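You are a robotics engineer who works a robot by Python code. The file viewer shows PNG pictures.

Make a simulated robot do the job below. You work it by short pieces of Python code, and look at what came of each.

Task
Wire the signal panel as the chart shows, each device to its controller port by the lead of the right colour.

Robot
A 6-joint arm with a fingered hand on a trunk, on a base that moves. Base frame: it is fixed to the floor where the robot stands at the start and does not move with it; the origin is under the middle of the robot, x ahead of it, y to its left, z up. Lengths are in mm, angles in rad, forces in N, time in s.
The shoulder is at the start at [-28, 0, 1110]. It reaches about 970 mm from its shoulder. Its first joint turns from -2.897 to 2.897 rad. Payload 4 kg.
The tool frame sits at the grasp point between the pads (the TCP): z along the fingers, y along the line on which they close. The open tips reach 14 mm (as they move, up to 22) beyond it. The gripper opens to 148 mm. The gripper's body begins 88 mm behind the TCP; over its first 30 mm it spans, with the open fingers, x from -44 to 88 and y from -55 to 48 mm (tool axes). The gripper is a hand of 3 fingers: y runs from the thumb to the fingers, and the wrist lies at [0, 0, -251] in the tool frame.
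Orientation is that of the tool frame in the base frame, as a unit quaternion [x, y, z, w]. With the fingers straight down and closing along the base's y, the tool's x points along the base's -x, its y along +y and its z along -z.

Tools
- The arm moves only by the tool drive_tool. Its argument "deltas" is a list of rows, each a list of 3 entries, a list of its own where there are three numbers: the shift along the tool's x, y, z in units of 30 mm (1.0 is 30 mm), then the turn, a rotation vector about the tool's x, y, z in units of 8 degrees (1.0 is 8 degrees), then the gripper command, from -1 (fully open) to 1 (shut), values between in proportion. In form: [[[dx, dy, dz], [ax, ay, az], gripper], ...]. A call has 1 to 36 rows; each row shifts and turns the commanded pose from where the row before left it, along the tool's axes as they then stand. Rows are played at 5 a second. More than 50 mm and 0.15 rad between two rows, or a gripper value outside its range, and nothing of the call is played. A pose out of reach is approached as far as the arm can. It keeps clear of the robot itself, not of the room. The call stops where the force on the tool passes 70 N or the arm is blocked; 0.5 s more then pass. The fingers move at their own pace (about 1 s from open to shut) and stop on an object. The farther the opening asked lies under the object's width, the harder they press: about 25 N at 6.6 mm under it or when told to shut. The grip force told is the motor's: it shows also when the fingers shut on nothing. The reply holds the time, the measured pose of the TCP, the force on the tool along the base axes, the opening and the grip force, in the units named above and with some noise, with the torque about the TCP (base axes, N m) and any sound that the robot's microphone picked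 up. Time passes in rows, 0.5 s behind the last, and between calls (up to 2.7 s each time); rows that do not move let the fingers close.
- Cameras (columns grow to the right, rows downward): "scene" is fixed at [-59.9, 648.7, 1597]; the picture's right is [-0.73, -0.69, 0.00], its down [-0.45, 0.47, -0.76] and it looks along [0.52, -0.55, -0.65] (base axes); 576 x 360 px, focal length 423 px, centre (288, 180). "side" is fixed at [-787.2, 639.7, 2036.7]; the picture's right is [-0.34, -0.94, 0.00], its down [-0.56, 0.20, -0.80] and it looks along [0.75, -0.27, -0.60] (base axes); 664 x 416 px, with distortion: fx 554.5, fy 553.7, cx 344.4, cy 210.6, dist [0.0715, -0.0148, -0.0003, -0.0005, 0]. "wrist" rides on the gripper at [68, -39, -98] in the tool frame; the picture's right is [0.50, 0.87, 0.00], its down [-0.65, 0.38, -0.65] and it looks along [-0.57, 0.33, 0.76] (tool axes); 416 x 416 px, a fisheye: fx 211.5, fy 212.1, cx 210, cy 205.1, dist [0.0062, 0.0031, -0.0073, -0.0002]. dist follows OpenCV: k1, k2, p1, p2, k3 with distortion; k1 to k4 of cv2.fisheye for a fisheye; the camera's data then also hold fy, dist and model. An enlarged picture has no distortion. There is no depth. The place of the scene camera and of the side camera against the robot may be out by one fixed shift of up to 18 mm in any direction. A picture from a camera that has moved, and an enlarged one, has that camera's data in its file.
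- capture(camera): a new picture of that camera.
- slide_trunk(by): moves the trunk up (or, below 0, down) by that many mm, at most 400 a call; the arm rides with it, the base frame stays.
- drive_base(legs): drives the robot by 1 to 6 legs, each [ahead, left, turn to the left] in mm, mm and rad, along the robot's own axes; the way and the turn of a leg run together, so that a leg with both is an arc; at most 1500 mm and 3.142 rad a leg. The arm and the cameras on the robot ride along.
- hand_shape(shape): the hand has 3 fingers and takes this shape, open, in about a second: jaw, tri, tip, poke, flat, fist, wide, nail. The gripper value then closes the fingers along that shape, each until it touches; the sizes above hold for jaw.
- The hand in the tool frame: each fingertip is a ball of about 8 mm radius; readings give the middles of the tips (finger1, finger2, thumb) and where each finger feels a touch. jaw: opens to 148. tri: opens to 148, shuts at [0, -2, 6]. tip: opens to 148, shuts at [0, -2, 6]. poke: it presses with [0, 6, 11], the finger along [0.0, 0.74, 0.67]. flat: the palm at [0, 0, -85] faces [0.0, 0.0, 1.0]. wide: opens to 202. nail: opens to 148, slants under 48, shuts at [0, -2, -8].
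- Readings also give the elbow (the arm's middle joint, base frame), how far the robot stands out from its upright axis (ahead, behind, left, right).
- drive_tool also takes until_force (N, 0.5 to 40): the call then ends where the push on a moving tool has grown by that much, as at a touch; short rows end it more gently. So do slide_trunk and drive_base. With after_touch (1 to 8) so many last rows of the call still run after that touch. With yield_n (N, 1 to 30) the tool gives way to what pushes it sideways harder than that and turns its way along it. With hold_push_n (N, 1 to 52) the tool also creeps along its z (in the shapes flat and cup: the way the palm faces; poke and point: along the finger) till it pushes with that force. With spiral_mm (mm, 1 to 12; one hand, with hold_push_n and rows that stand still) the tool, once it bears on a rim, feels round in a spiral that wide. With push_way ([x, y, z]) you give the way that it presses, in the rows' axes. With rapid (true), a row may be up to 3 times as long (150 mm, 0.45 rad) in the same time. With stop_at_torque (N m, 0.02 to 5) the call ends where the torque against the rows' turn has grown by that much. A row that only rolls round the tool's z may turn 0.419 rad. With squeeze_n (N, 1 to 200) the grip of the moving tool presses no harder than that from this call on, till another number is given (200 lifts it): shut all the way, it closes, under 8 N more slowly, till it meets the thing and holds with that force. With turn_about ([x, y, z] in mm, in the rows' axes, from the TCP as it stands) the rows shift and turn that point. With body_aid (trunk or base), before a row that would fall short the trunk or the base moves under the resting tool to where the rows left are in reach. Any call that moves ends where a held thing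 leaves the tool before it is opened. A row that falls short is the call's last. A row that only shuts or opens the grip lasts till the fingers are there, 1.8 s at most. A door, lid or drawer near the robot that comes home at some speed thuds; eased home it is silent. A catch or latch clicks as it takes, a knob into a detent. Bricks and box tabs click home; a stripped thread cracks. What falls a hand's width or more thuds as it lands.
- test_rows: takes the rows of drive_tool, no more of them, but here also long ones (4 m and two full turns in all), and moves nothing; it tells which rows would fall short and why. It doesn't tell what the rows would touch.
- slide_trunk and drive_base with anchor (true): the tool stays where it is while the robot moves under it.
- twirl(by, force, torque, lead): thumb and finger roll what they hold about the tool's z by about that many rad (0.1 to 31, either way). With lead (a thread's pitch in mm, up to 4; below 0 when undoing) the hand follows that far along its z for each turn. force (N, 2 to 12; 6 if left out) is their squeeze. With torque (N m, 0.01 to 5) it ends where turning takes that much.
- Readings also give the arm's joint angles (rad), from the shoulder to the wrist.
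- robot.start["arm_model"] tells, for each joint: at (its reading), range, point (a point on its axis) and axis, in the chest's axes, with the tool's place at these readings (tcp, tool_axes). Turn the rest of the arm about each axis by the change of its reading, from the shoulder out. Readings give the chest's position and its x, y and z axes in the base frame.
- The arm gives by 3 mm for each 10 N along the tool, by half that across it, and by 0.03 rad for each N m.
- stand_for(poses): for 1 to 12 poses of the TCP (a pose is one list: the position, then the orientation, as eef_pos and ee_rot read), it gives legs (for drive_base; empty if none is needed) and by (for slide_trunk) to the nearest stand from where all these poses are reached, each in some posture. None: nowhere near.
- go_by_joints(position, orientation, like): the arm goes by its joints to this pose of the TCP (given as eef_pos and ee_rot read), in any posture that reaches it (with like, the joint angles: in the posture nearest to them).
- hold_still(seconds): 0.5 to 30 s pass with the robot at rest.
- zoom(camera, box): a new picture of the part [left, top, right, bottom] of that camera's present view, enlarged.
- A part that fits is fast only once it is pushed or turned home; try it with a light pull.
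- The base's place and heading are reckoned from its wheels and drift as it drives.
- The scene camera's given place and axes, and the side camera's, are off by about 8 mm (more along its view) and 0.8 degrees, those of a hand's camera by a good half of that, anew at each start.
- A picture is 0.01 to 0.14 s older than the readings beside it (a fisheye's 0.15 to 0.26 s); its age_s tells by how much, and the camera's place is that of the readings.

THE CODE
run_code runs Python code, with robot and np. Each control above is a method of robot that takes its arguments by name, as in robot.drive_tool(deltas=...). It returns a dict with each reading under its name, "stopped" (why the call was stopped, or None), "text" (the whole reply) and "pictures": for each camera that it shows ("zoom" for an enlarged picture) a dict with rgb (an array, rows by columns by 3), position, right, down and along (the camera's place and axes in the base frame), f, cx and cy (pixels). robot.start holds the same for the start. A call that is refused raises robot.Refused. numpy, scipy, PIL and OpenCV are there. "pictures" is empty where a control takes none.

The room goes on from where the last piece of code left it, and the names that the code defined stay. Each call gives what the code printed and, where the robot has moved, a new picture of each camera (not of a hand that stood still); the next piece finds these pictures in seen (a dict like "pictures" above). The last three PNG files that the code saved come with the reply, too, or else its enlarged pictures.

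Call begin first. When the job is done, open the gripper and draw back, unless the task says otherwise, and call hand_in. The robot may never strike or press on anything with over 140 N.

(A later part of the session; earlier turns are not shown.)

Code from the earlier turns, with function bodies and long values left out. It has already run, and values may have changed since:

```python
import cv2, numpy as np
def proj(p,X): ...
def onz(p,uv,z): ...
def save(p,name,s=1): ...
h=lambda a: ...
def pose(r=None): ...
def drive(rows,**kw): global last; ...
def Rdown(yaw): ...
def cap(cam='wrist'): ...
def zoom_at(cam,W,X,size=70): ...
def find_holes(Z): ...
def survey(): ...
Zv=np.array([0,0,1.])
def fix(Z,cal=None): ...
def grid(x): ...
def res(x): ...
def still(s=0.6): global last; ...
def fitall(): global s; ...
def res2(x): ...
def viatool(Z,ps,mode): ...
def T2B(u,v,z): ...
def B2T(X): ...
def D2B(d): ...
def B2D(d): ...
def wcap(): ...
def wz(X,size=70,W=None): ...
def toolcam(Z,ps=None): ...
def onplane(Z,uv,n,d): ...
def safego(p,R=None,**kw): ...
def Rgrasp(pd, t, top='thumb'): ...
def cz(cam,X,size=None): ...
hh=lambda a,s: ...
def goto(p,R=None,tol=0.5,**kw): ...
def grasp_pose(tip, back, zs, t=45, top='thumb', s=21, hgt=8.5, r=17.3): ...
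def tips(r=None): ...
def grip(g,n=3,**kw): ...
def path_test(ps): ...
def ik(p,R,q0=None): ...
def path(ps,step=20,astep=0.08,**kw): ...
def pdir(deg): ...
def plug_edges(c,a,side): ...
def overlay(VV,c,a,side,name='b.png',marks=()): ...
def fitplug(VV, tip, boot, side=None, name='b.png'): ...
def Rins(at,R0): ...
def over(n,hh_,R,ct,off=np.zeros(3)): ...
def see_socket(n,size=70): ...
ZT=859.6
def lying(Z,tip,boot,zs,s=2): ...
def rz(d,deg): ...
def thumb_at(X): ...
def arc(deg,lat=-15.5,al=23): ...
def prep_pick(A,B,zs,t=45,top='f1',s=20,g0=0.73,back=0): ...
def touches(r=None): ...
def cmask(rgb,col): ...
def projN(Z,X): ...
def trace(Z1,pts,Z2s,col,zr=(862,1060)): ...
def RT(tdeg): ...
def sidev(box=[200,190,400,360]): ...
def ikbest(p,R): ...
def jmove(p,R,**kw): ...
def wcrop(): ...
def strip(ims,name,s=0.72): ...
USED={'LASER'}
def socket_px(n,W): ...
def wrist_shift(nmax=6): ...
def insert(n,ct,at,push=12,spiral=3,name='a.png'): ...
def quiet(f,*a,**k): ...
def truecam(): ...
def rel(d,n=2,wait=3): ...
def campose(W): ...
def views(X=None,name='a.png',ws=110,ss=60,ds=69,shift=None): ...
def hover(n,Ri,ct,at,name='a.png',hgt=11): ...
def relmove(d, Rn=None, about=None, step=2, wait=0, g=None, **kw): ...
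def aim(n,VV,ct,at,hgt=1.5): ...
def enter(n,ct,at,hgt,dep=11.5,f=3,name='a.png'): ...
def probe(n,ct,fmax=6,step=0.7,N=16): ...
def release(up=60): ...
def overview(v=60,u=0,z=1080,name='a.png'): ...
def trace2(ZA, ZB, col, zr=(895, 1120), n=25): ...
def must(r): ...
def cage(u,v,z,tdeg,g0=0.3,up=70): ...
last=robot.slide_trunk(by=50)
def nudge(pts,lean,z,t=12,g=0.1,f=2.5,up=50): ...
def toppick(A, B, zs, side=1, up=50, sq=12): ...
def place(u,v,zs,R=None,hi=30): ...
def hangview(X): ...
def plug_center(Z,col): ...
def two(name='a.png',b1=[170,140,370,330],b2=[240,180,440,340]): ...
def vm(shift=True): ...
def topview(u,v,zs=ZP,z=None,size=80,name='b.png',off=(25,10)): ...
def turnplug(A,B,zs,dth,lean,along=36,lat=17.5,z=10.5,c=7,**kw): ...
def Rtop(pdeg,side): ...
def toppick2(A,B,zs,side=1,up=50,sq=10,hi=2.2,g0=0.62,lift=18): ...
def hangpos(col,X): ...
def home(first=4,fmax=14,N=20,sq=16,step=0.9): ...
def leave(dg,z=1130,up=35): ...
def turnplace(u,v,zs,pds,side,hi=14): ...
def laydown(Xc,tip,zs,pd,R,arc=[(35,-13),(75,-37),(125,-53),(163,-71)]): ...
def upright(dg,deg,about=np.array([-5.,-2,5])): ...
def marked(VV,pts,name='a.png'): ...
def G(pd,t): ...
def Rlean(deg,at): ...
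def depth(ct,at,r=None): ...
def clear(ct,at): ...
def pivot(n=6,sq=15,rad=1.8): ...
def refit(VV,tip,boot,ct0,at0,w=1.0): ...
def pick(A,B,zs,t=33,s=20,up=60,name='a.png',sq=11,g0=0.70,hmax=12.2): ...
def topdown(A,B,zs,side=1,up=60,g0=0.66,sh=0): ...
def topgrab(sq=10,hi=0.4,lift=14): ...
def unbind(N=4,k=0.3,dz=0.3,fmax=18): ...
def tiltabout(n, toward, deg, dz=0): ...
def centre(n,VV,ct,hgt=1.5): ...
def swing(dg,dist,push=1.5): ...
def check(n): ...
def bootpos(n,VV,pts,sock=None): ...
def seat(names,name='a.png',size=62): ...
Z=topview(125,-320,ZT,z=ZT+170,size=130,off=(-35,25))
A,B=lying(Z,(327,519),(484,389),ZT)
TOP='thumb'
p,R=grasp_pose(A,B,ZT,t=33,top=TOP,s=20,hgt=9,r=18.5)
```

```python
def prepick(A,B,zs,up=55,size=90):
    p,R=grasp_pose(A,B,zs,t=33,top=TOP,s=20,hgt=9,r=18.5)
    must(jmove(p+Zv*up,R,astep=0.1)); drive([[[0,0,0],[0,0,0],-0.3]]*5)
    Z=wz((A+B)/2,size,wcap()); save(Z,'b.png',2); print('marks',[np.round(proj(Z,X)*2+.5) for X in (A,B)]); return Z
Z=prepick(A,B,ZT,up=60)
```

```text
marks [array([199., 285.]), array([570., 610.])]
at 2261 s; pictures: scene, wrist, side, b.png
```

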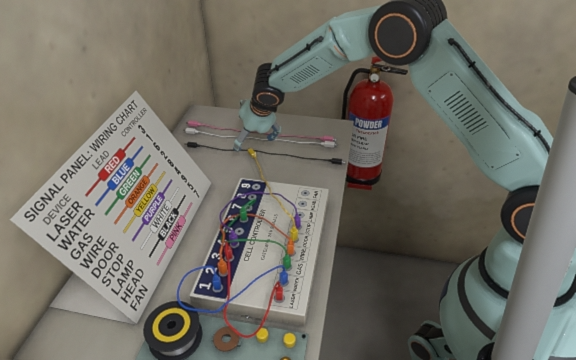

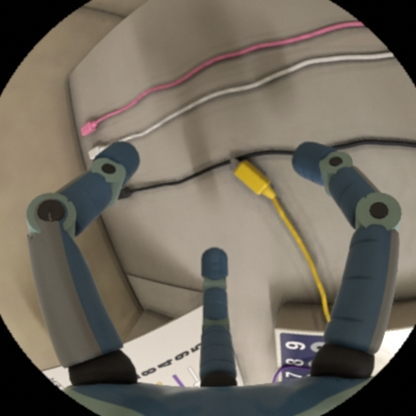

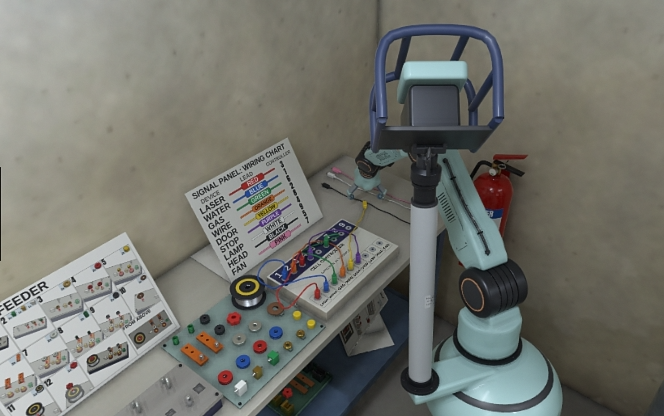

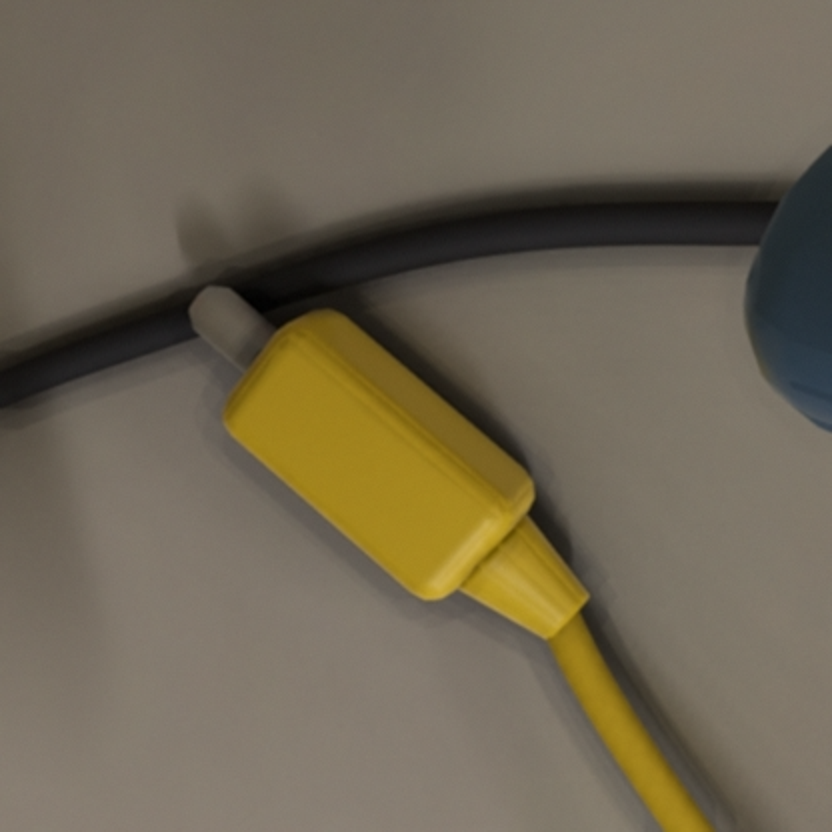

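```python
A,B=lying(Z,(199,295),(567,616),ZT)
pick(A,B,ZT,t=33,s=20.0,sq=11,up=50)
```

```text
tip [ 137.01 -345.75  866.4 ] boot [ 105.55 -307.82  866.4 ] len 49.3 dir -50.3
ik [-0.13  0.76  0.    1.47 -0.84  0.34 -1.96] 0.0
STOPPED: stopped in row 11: the force on the tool changed by as much as was asked; the commanded pose now lies on the row's line, as far along as the tool got
down [10.73 10.16 27.13] [array([ 109.4, -333.1,  861.1]), array([ 129.3, -316.5,  861. ]), None] [0.2, 0.2, 1.5]
pinch 4.6 [np.float64(12.5), np.float64(13.4), np.float64(15.8)]
held 11.6 [[11.5, 5.8, 5.9], [-12.1, 6.0, 6.4], [0.5, -7.2, 3.1]] [[6.9, 6.0, 6.0], [-6.3, 6.6, 6.5], [-0.5, -2.9, 9.2]]
at 2274 s; pictures: scene, wrist, side, a.png
```

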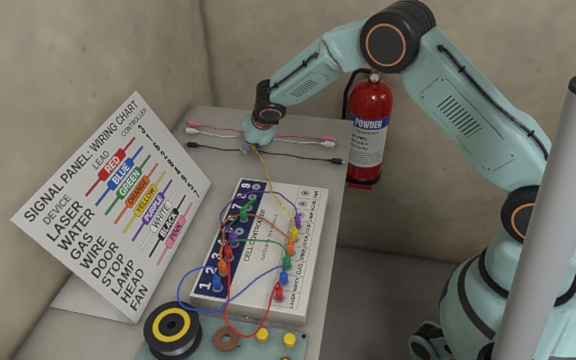

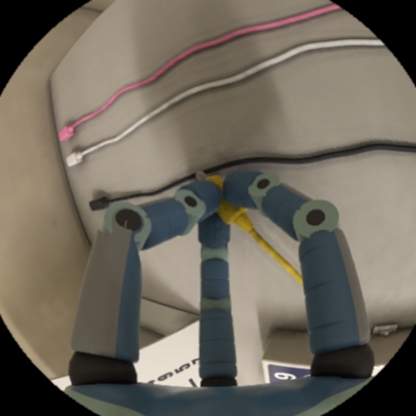

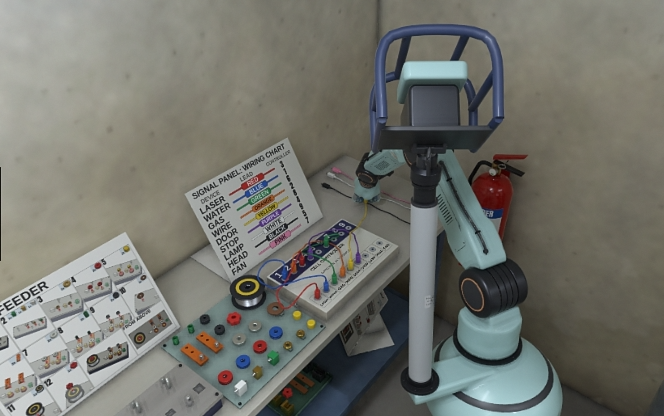

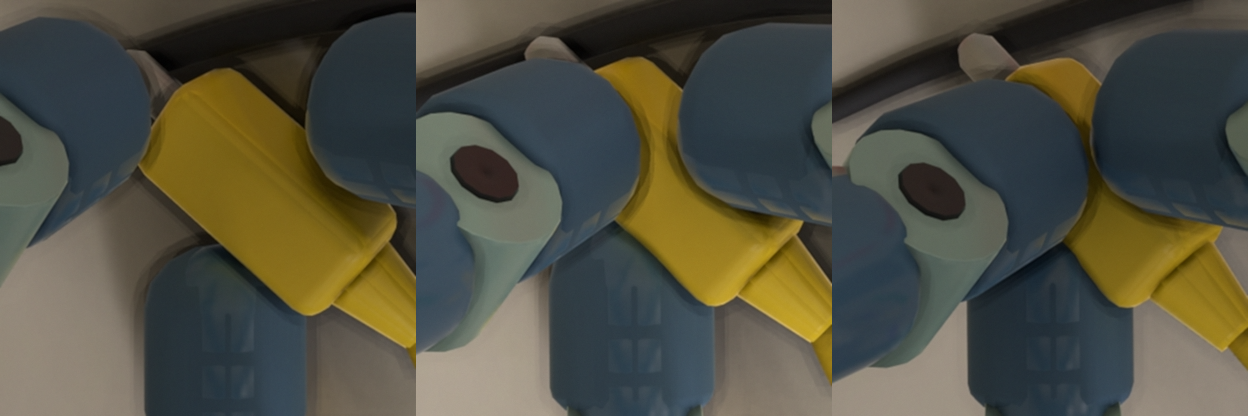

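```python
ps=[(T2B(105,-303,930),G(-55,28)),(T2B(80,-255,1020),G(-70,15)),(T2B(60,-190,1070),G(-95,5)),(T2B(52,-135,1050),G(-112,0)),(T2B(50,-125,1010),G(-118,0))]
print(path_test(ps))
r=must(path(ps,step=7,astep=0.05,until_force=4)); print(r['grasp_force'],r.get('touch'),r.get('heard'),r['wrist_force'])
two('b.png',b1=[150,80,380,310],b2=[230,130,440,330])
USED.add('8'); VV=vm(); USED.discard('8')
```

```text
every row is in reach
fingertips at the last pose, as now bent (base frame): [[500.0, 172.0, 1004.0], [524.0, 174.0, 1004.0], [513.0, 160.0, 1007.0]]
11.0 [[6.9, 5.3, 6.0], [-7.7, 6.4, 5.7], [-0.8, -2.9, 9.2]] None [0.4, 0.2, -1.2]
wrist shift [1.65 0.14 2.77] ['9', '5'] res 0.5
marks [[[337, 192], [118, 500]], [[925, 435], [830, 95]], [[1500, 402], [1509, 143]]]
at 2288 s; pictures: scene, wrist, side, b.png, a.png
```

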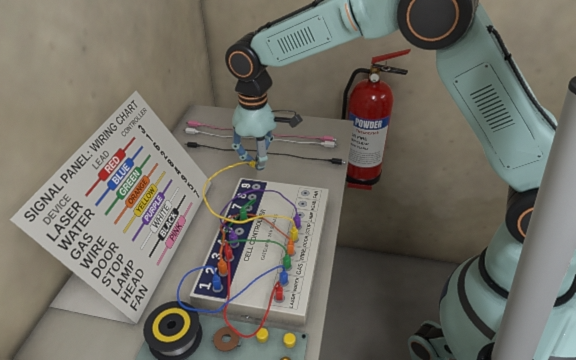

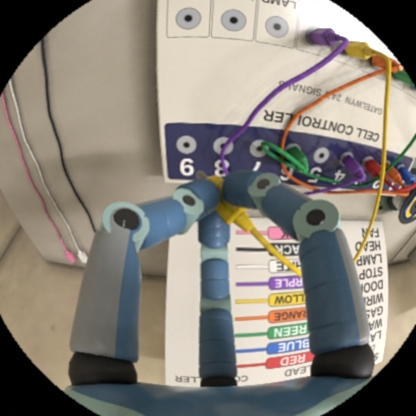

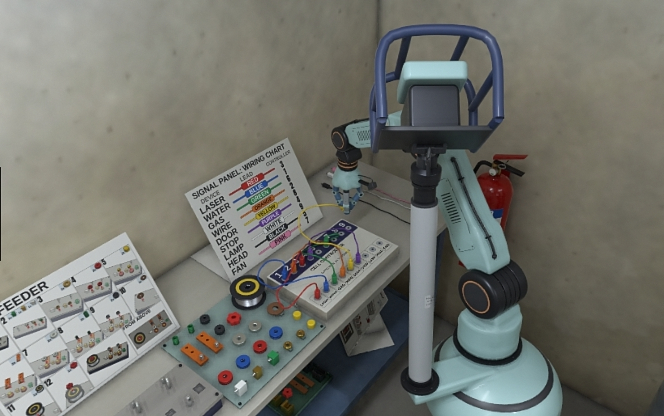

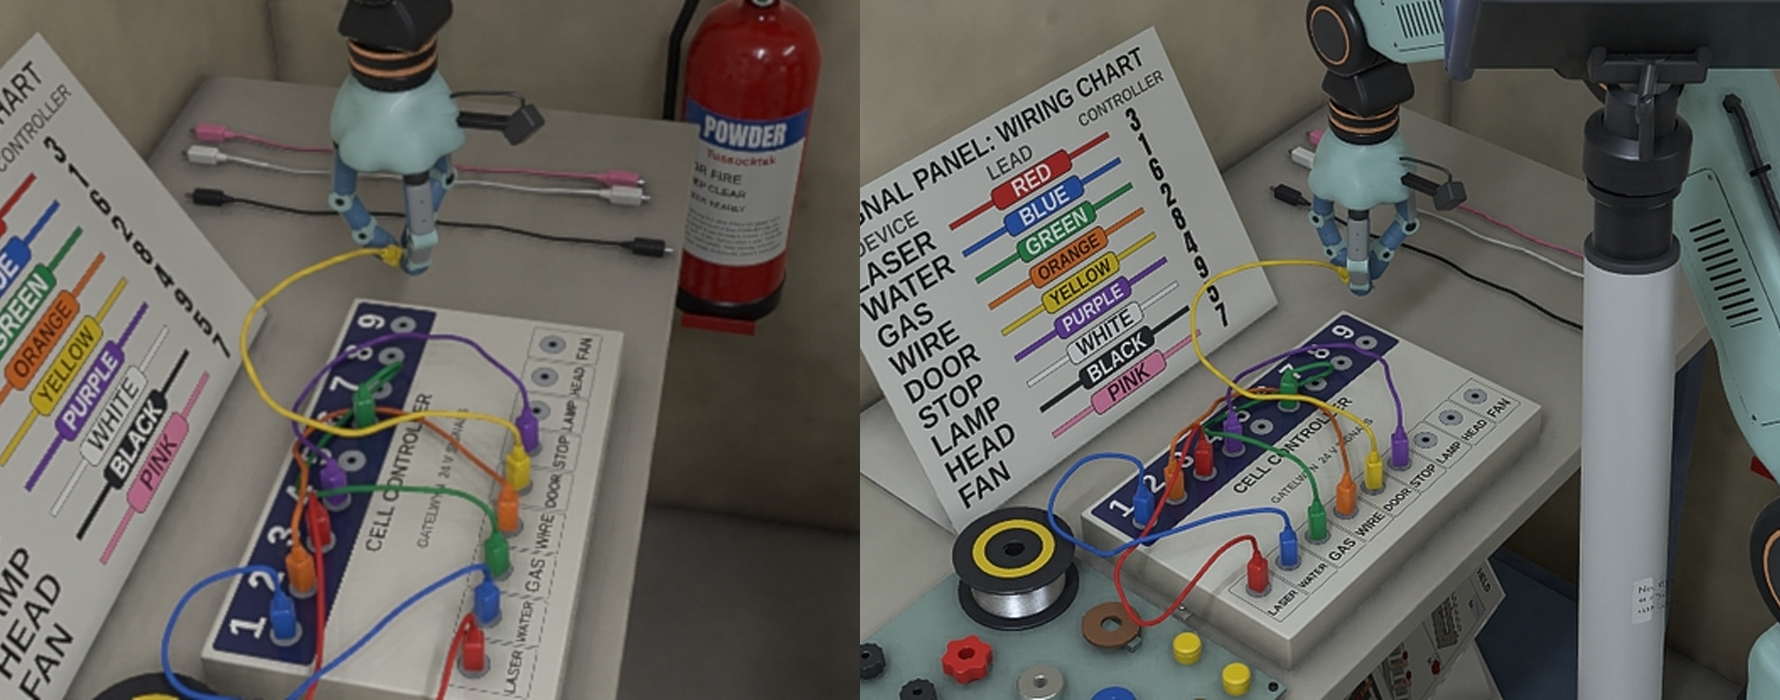

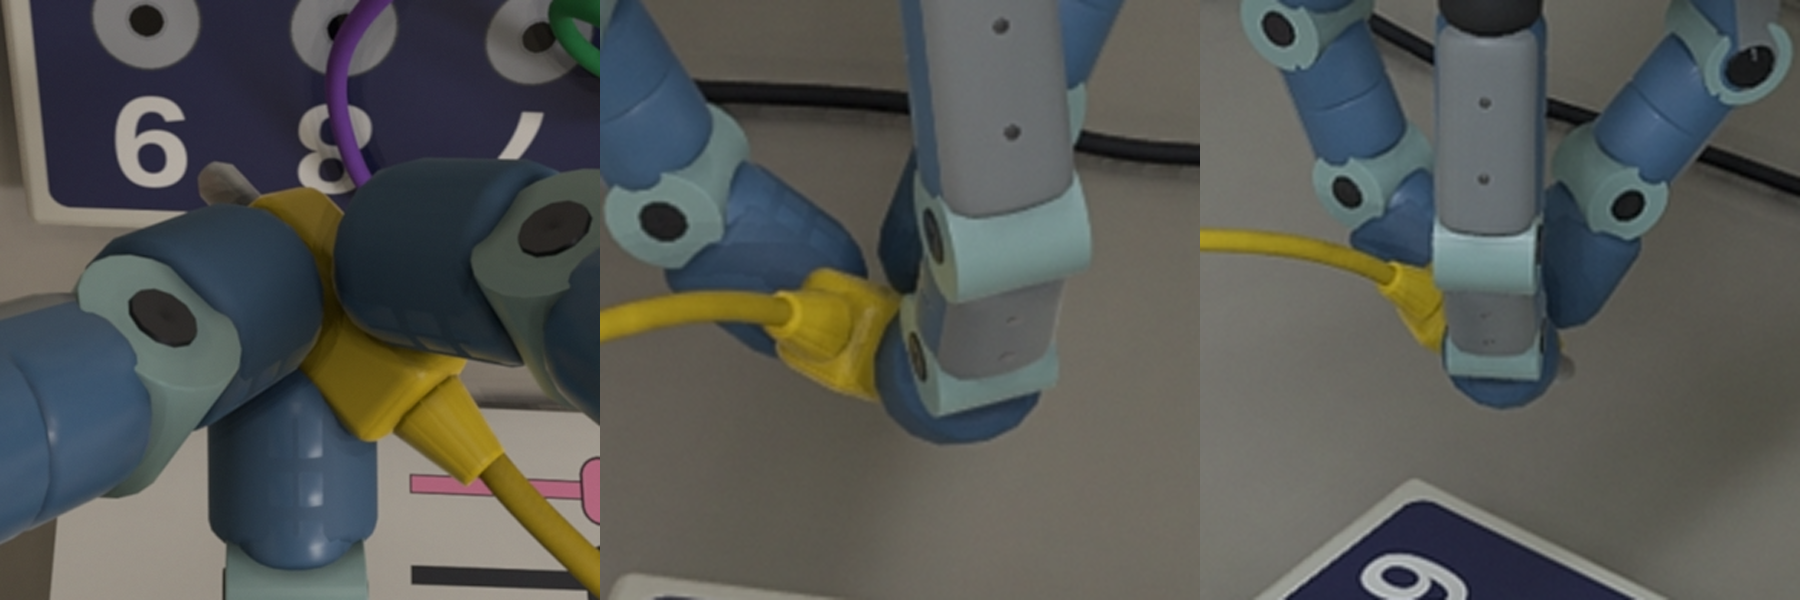

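```python
ct,at=fitplug(VV,[(216,181),(1564,367)],[(485,468),(790,311),(1392,277)],name=None); clear(ct,at)
n='8'; dg=-118; Ri=G(dg,-27); print(B2D(Ri@at))
off=D2B([-4,-24,0])
r=must(path([(over(n,55,Ri,ct,off),Ri)],step=6,astep=0.06,until_force=3))
r=must(path([(over(n,12,Ri,ct,off),Ri)],step=4,until_force=3)); print(r['grasp_force'],r.get('touch'))
VV=views(None,'a.png',ws=140)
```

```text
tip(tool) [ -0.05 -11.53  27.17] axis(tool) [-0.02 -0.73  0.68] alpha 47.3 | tip(table) [  43.58 -136.32  984.26] axis [-0.32 -0.66 -0.68] res 1.4
top ball height 12.1 joint 0.1
[-0.14 -0.32 -0.94]
11.4 [[7.3, 5.1, 6.5], [-7.9, 6.0, 5.8], [0.2, -3.0, 9.3]]
at 2293 s; pictures: scene, wrist, side, a.png
```

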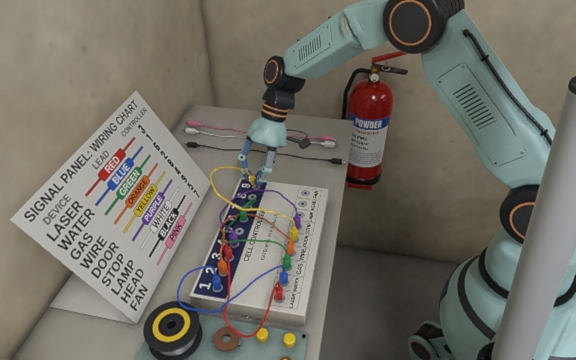

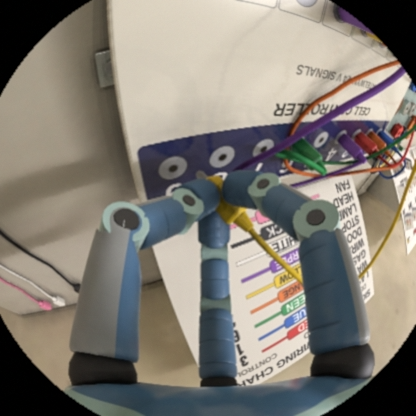

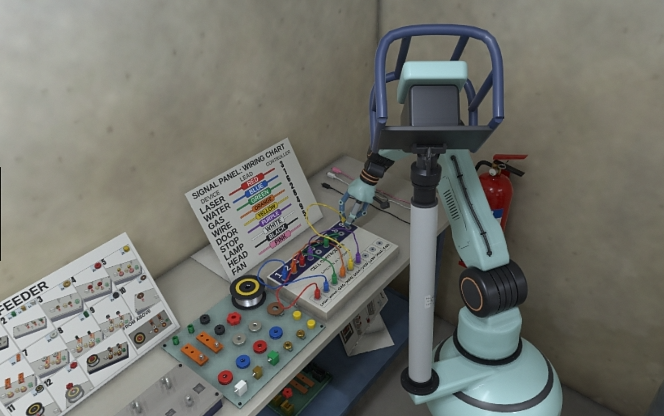

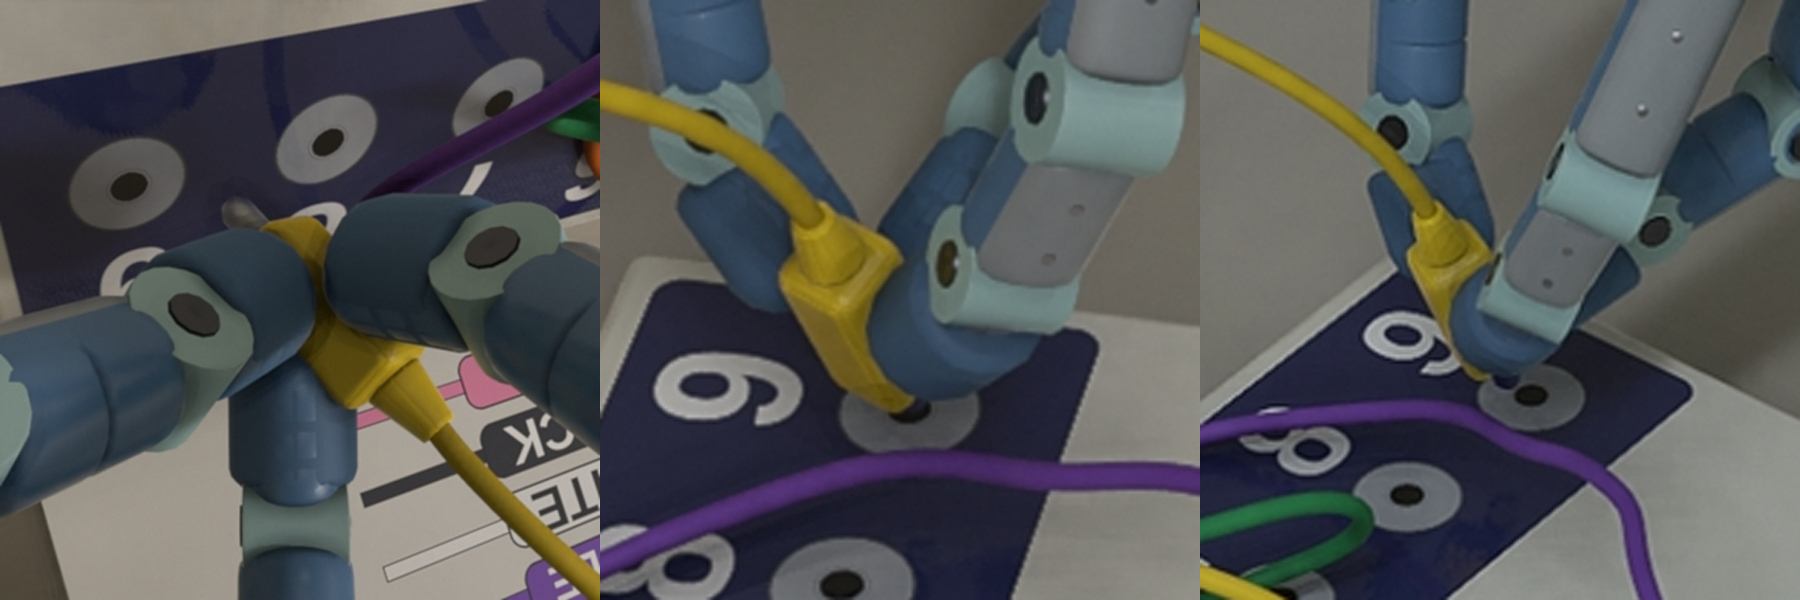

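```python
r=must(path([(over(n,6,Ri,ct,off),Ri)],step=2,until_force=3))
r=must(path([(over(n,6,Ri,ct),Ri)],step=2.5,until_force=3)); print(r['grasp_force'],r.get('touch'))
VV=hover(n,Ri,ct,at,hgt=6)
```

```text
11.5 [[6.8, 4.8, 6.1], [-6.7, 6.3, 5.5], [-0.4, -2.2, 8.5]]
wrist shift [ 0.41 -0.75  0.41] ['9', '8', '5'] res 0.1
grip 11.0 [[7.1, 5.2, 6.3], [-7.5, 5.6, 6.2], [-0.4, -3.2, 8.7]] tip-socket [-0.11  0.14  7.13] axis [-0.14 -0.32 -0.94]
marks [[[224, 191], [469, 447]], [[923, 399], [826, 228]], [[1515, 385], [1436, 224]]]
at 2298 s; pictures: scene, wrist, side, a.png
```

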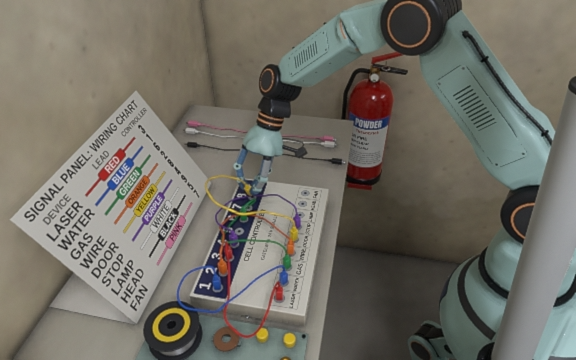

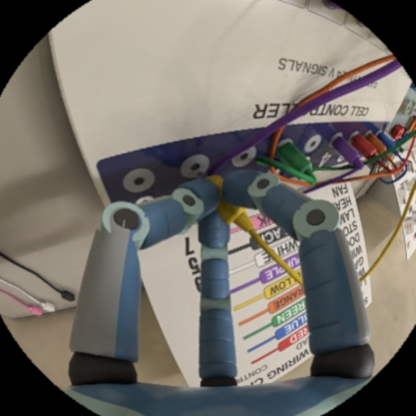

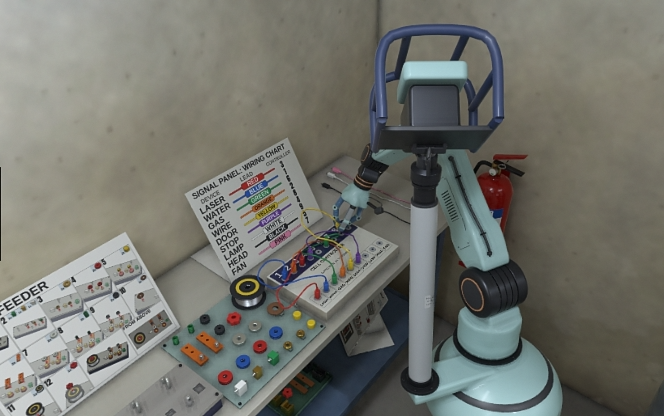

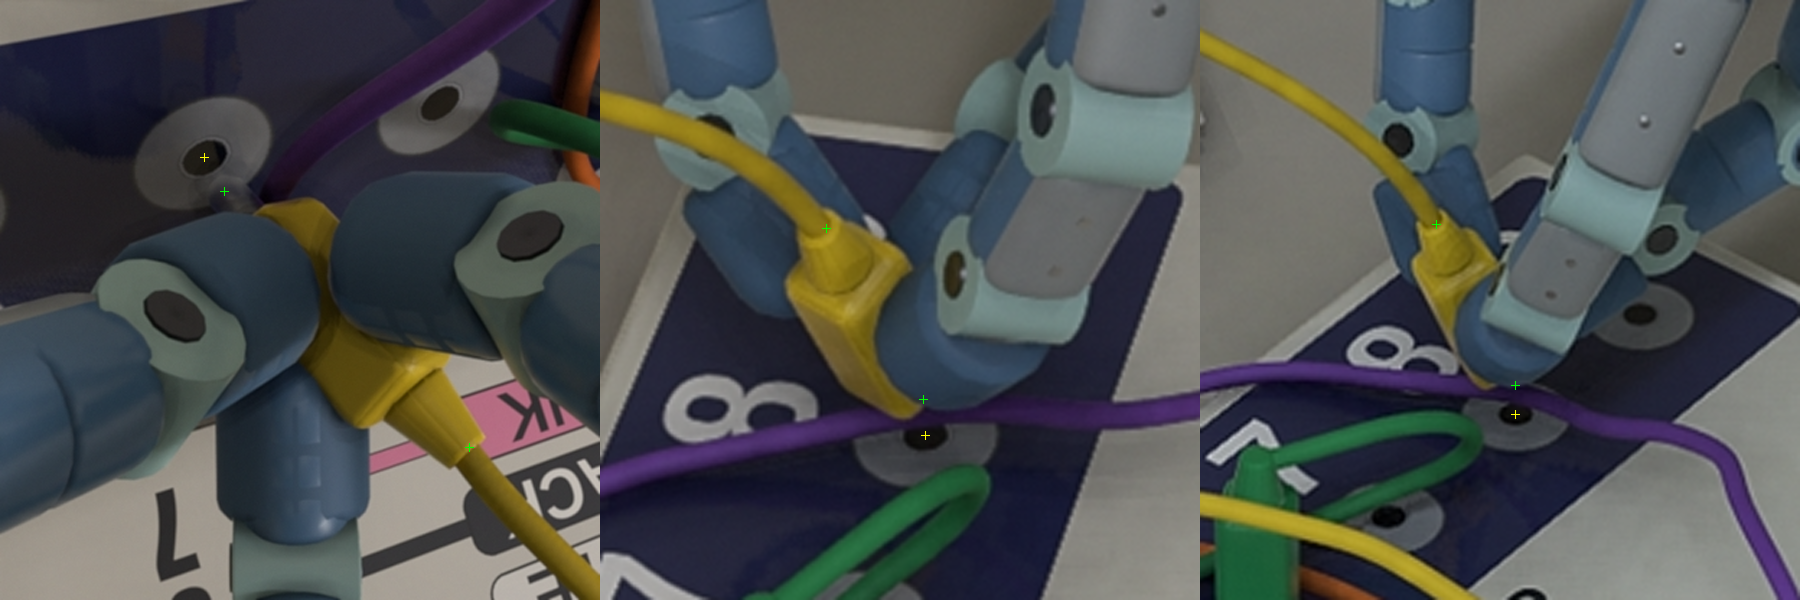

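```python
r=must(path([(over(n,3.5,Ri,ct),Ri)],step=1.5,until_force=3))
r=must(path([(over(n,3.5,Ri,ct,D2B([2,22,0])),Ri)],step=2.5,until_force=3)); print(r['grasp_force'],r.get('touch'))
still(2); views(None,'b.png',ws=140)
r=must(path([(over(n,3.5,Ri,ct),Ri)],step=5)); print(r['grasp_force'],r.get('touch'))
VV=hover(n,Ri,ct,at,hgt=3.5)
```

```text
11.2 [[7.1, 4.0, 6.0], [-7.3, 3.7, 5.8], [0.5, -2.7, 9.5]]
11.7 [[7.0, 3.1, 5.6], [-7.0, 4.6, 5.9], [-0.8, -2.9, 8.6]]
wrist shift [ 0.71 -1.07 -0.61] ['9', '8', '5'] res 0.27
grip 11.0 [[7.0, 4.0, 5.0], [-7.3, 4.3, 6.7], [-0.1, -3.4, 7.4]] tip-socket [-2.38 -1.07  6.08] axis [-0.14 -0.32 -0.94]
marks [[[224, 191], [469, 447]], [[923, 401], [829, 230]], [[1515, 385], [1437, 224]]]
at 2307 s; pictures: scene, wrist, side, b.png, a.png
```

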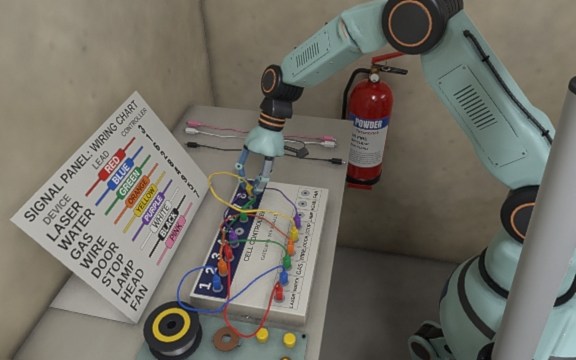

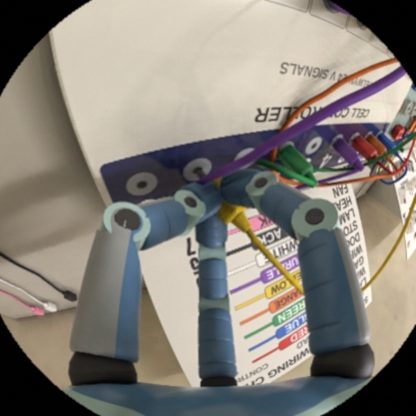

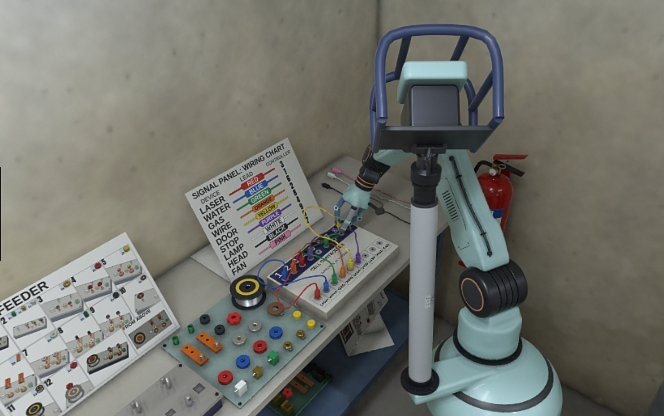

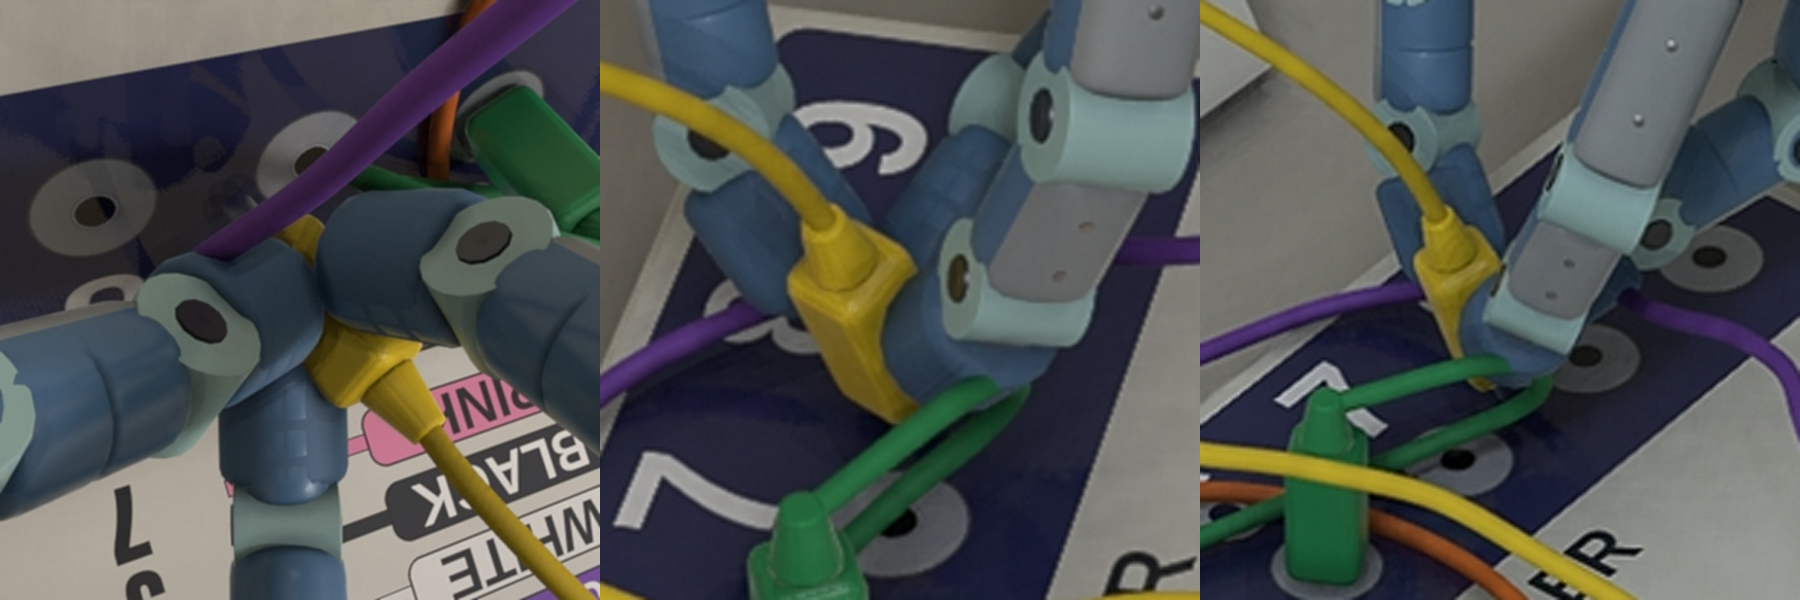

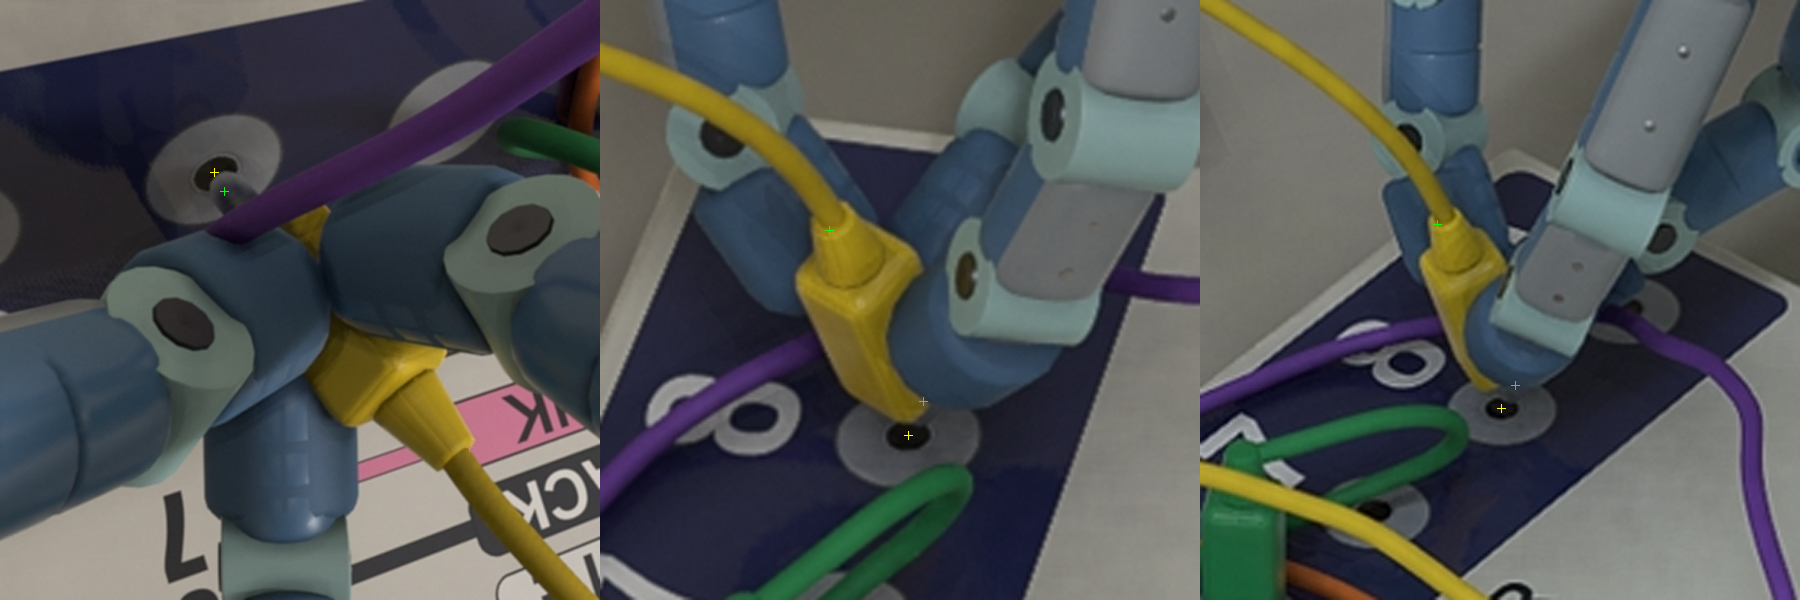

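```python
ct,at=fitplug(VV,[(227,191)],[(458,455),(835,220),(1445,222)],name=None)
hg=centre(n,VV,ct)
VV=enter(n,ct,at,hg,dep=6,f=2.5,name='b.png')
a=B2D(pose()[1]@at); tl=np.rad2deg(np.arccos(-a[2])); dd=np.rad2deg(np.arctan2(a[1],a[0])); print(tl,dd)
```

```text
tip(tool) [ -0.35 -10.92  28.03] axis(tool) [-0.02 -0.69  0.72] alpha 43.9 | tip(table) [  61.19 -115.    904.97] axis [-0.12 -0.26 -0.96] res 0.67
wrist shift [ 0.13 -0.18  0.79] ['9', '8', '5'] res 0.28
tip-socket [0.03 1.1  4.39]
STOPPED: stopped in row 10: the force on the tool changed by as much as was asked; the commanded pose now lies on the row's line, as far along as the tool got
wrist shift [ 1.11 -0.12 -0.66] ['9', '5'] res 0.08
tip-socket [-0.03 -0.36  0.18] force [0.25 0.3  0.15] None None 11.5 [[6.7, 3.6, 5.9], [-7.4, 4.4, 4.9], [0.2, -0.7, 6.7]]
16.616912324832132 -113.76712968321861
at 2311 s; pictures: scene, wrist, side, b.png
```

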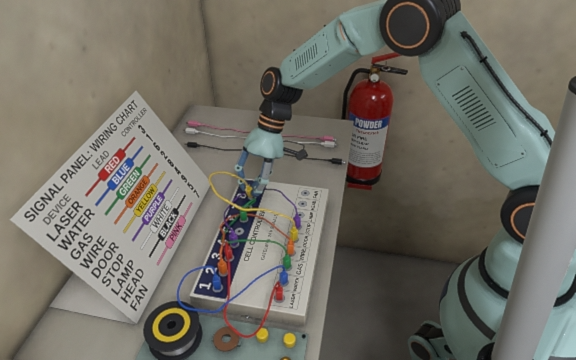

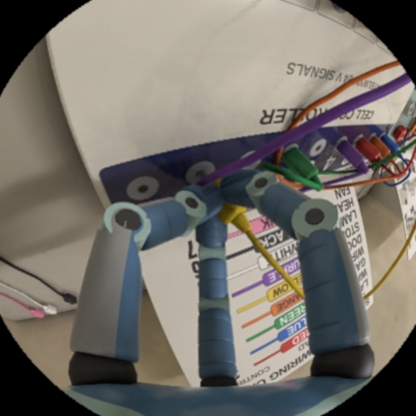

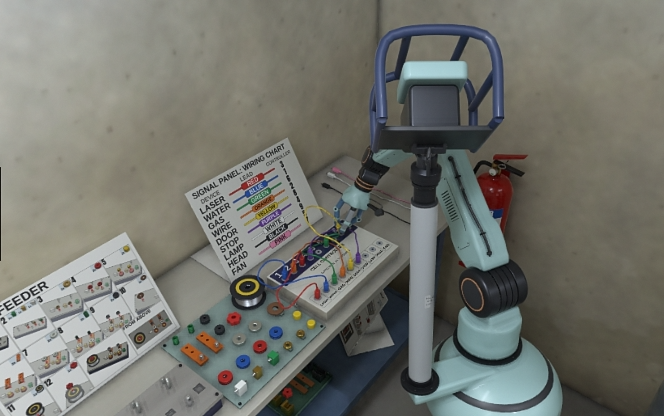

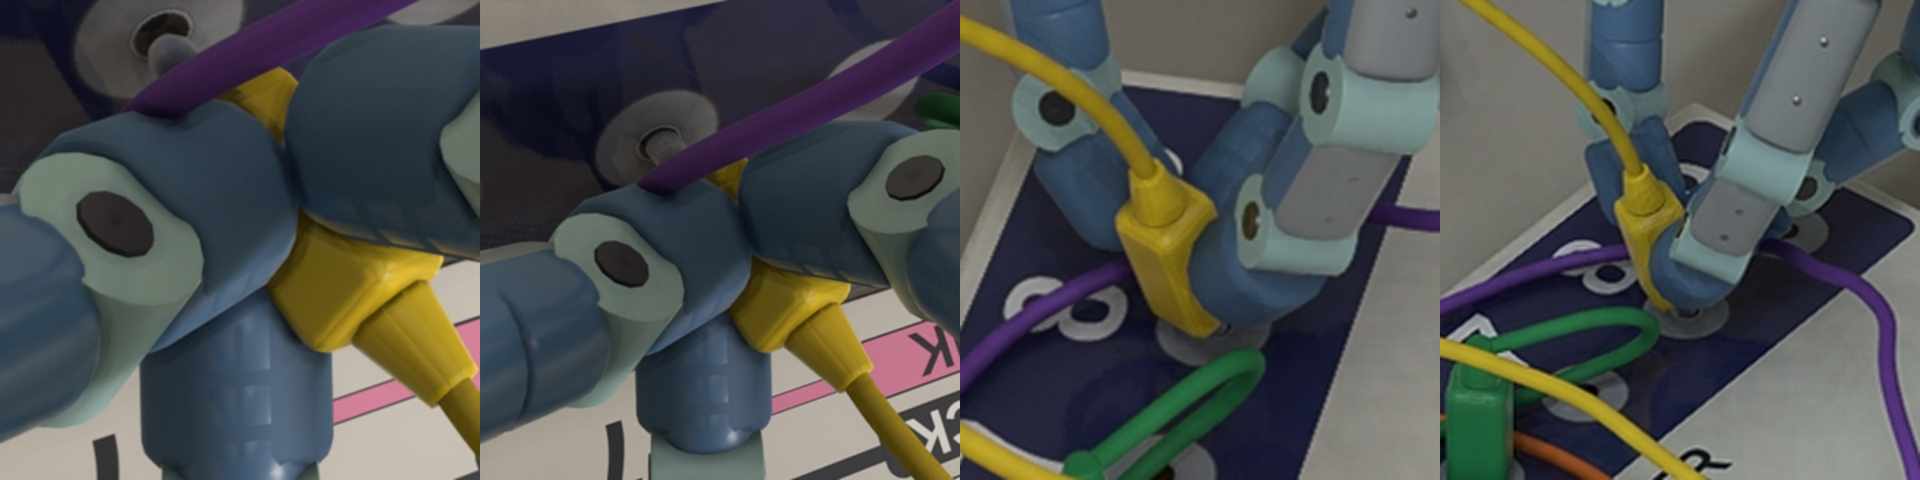

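```python
swing(-114,8.0)
VV=check(n)
```

```text
push [0.65 0.81 2.73]
0 [-0.8 -1.6 -0.3] [0.22 0.83 2.96] None 10.9
1 [-1.4 -3.1 -0.9] [0.42 1.58 2.73] None 11.1
2 [-1.5 -4.5 -0.3] [0.58 1.3  2.53] None 10.7
3 [-3.5 -5.8  0.3] [0.28 1.4  2.53] None 11.2
4 [-3.6 -7.5 -1.3] [0.31 2.19 2.13] None 11.0
wrist shift [-0.42 -1.39  0.05] ['9', '5'] res 0.12
at 2317 s; pictures: scene, wrist, side, a.png
```

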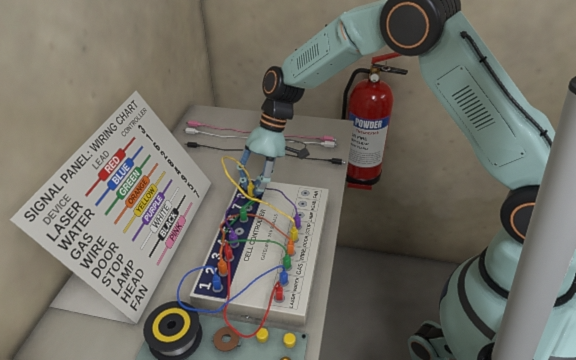

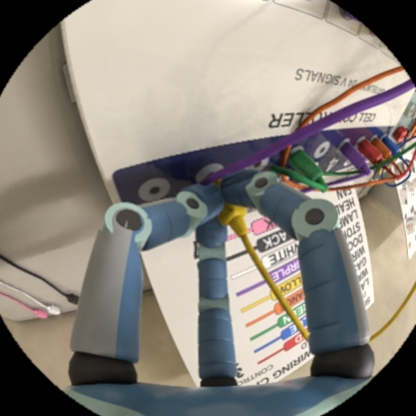

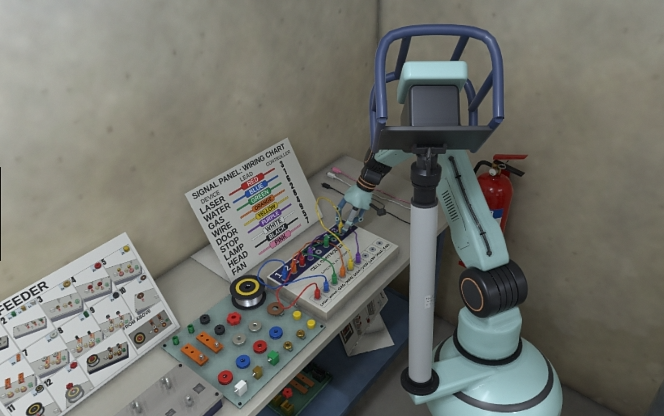

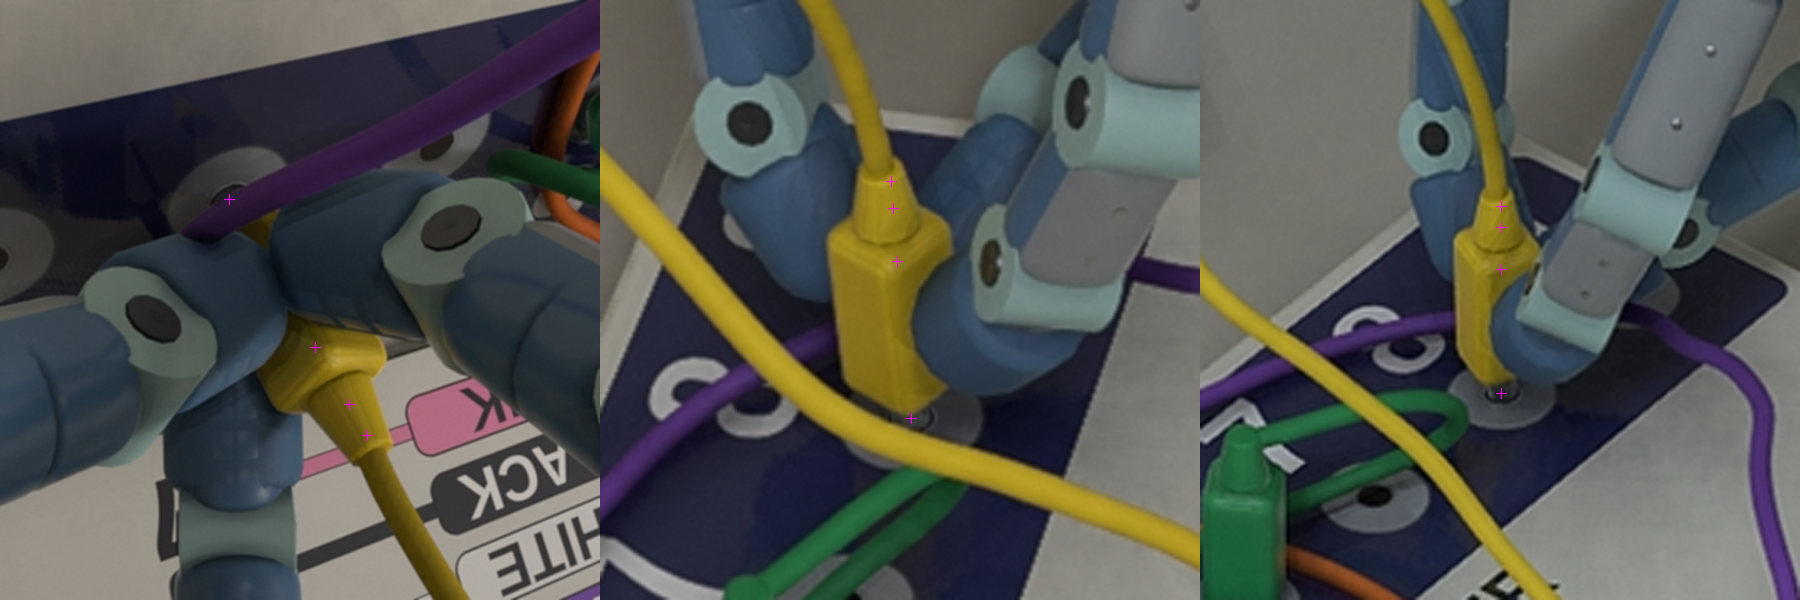

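```python
d=bootpos(n,VV,[(371,456),(879,166),(1497,197)])
hd=home(first=4,sq=15,fmax=14)
VV=check(n)
```

```text
boot-socket [ 1.38 -0.19 46.99] tilt 1.6 toward -8.0 [0.3, 0.33, 0.62]
first -2.4 [0.39 1.1  6.62] None 14.9 [[7.5, 4.0, 5.6], [-7.0, 4.1, 5.5], [0.2, 2.2, 3.8]]
0 -2.9 [-0.36  1.35  7.12] None 15.5 [[6.8, 4.2, 5.8], [-7.5, 4.1, 4.4], [0.6, 2.3, 4.1]]
1 -2.8 [-0.81  1.33  8.4 ] None 15.0 [[6.9, 3.7, 6.5], [-6.5, 3.9, 4.8], [0.0, 1.7, 3.9]]
2 -3.1 [-0.74  0.92  9.48] None 14.7 [[7.1, 3.4, 5.5], [-7.4, 3.7, 4.8], [-0.6, 1.6, 3.4]]
3 -3.7 [-1.38  0.56 10.61] None 15.2 [[6.9, 4.1, 5.9], [-6.3, 3.6, 5.1], [-0.8, 1.8, 3.8]]
4 -4.1 [-0.96  1.21 10.85] None 15.4 [[7.1, 3.8, 6.2], [-6.9, 3.9, 5.2], [0.7, 1.8, 4.3]]
5 -4.7 [-1.57  1.13 12.  ] None 15.5 [[7.5, 4.2, 5.8], [-6.8, 4.5, 5.4], [0.0, 1.3, 4.1]]
6 -6.7 [-1.48  0.8   8.66] snap 14.8 [[6.7, 4.2, 5.6], [-6.5, 4.2, 5.3], [0.1, 2.1, 4.6]]
wrist shift [ 0.88 -0.77 -0.91] ['9', '5'] res 0.14
at 2324 s; pictures: scene, wrist, side, a.png
```

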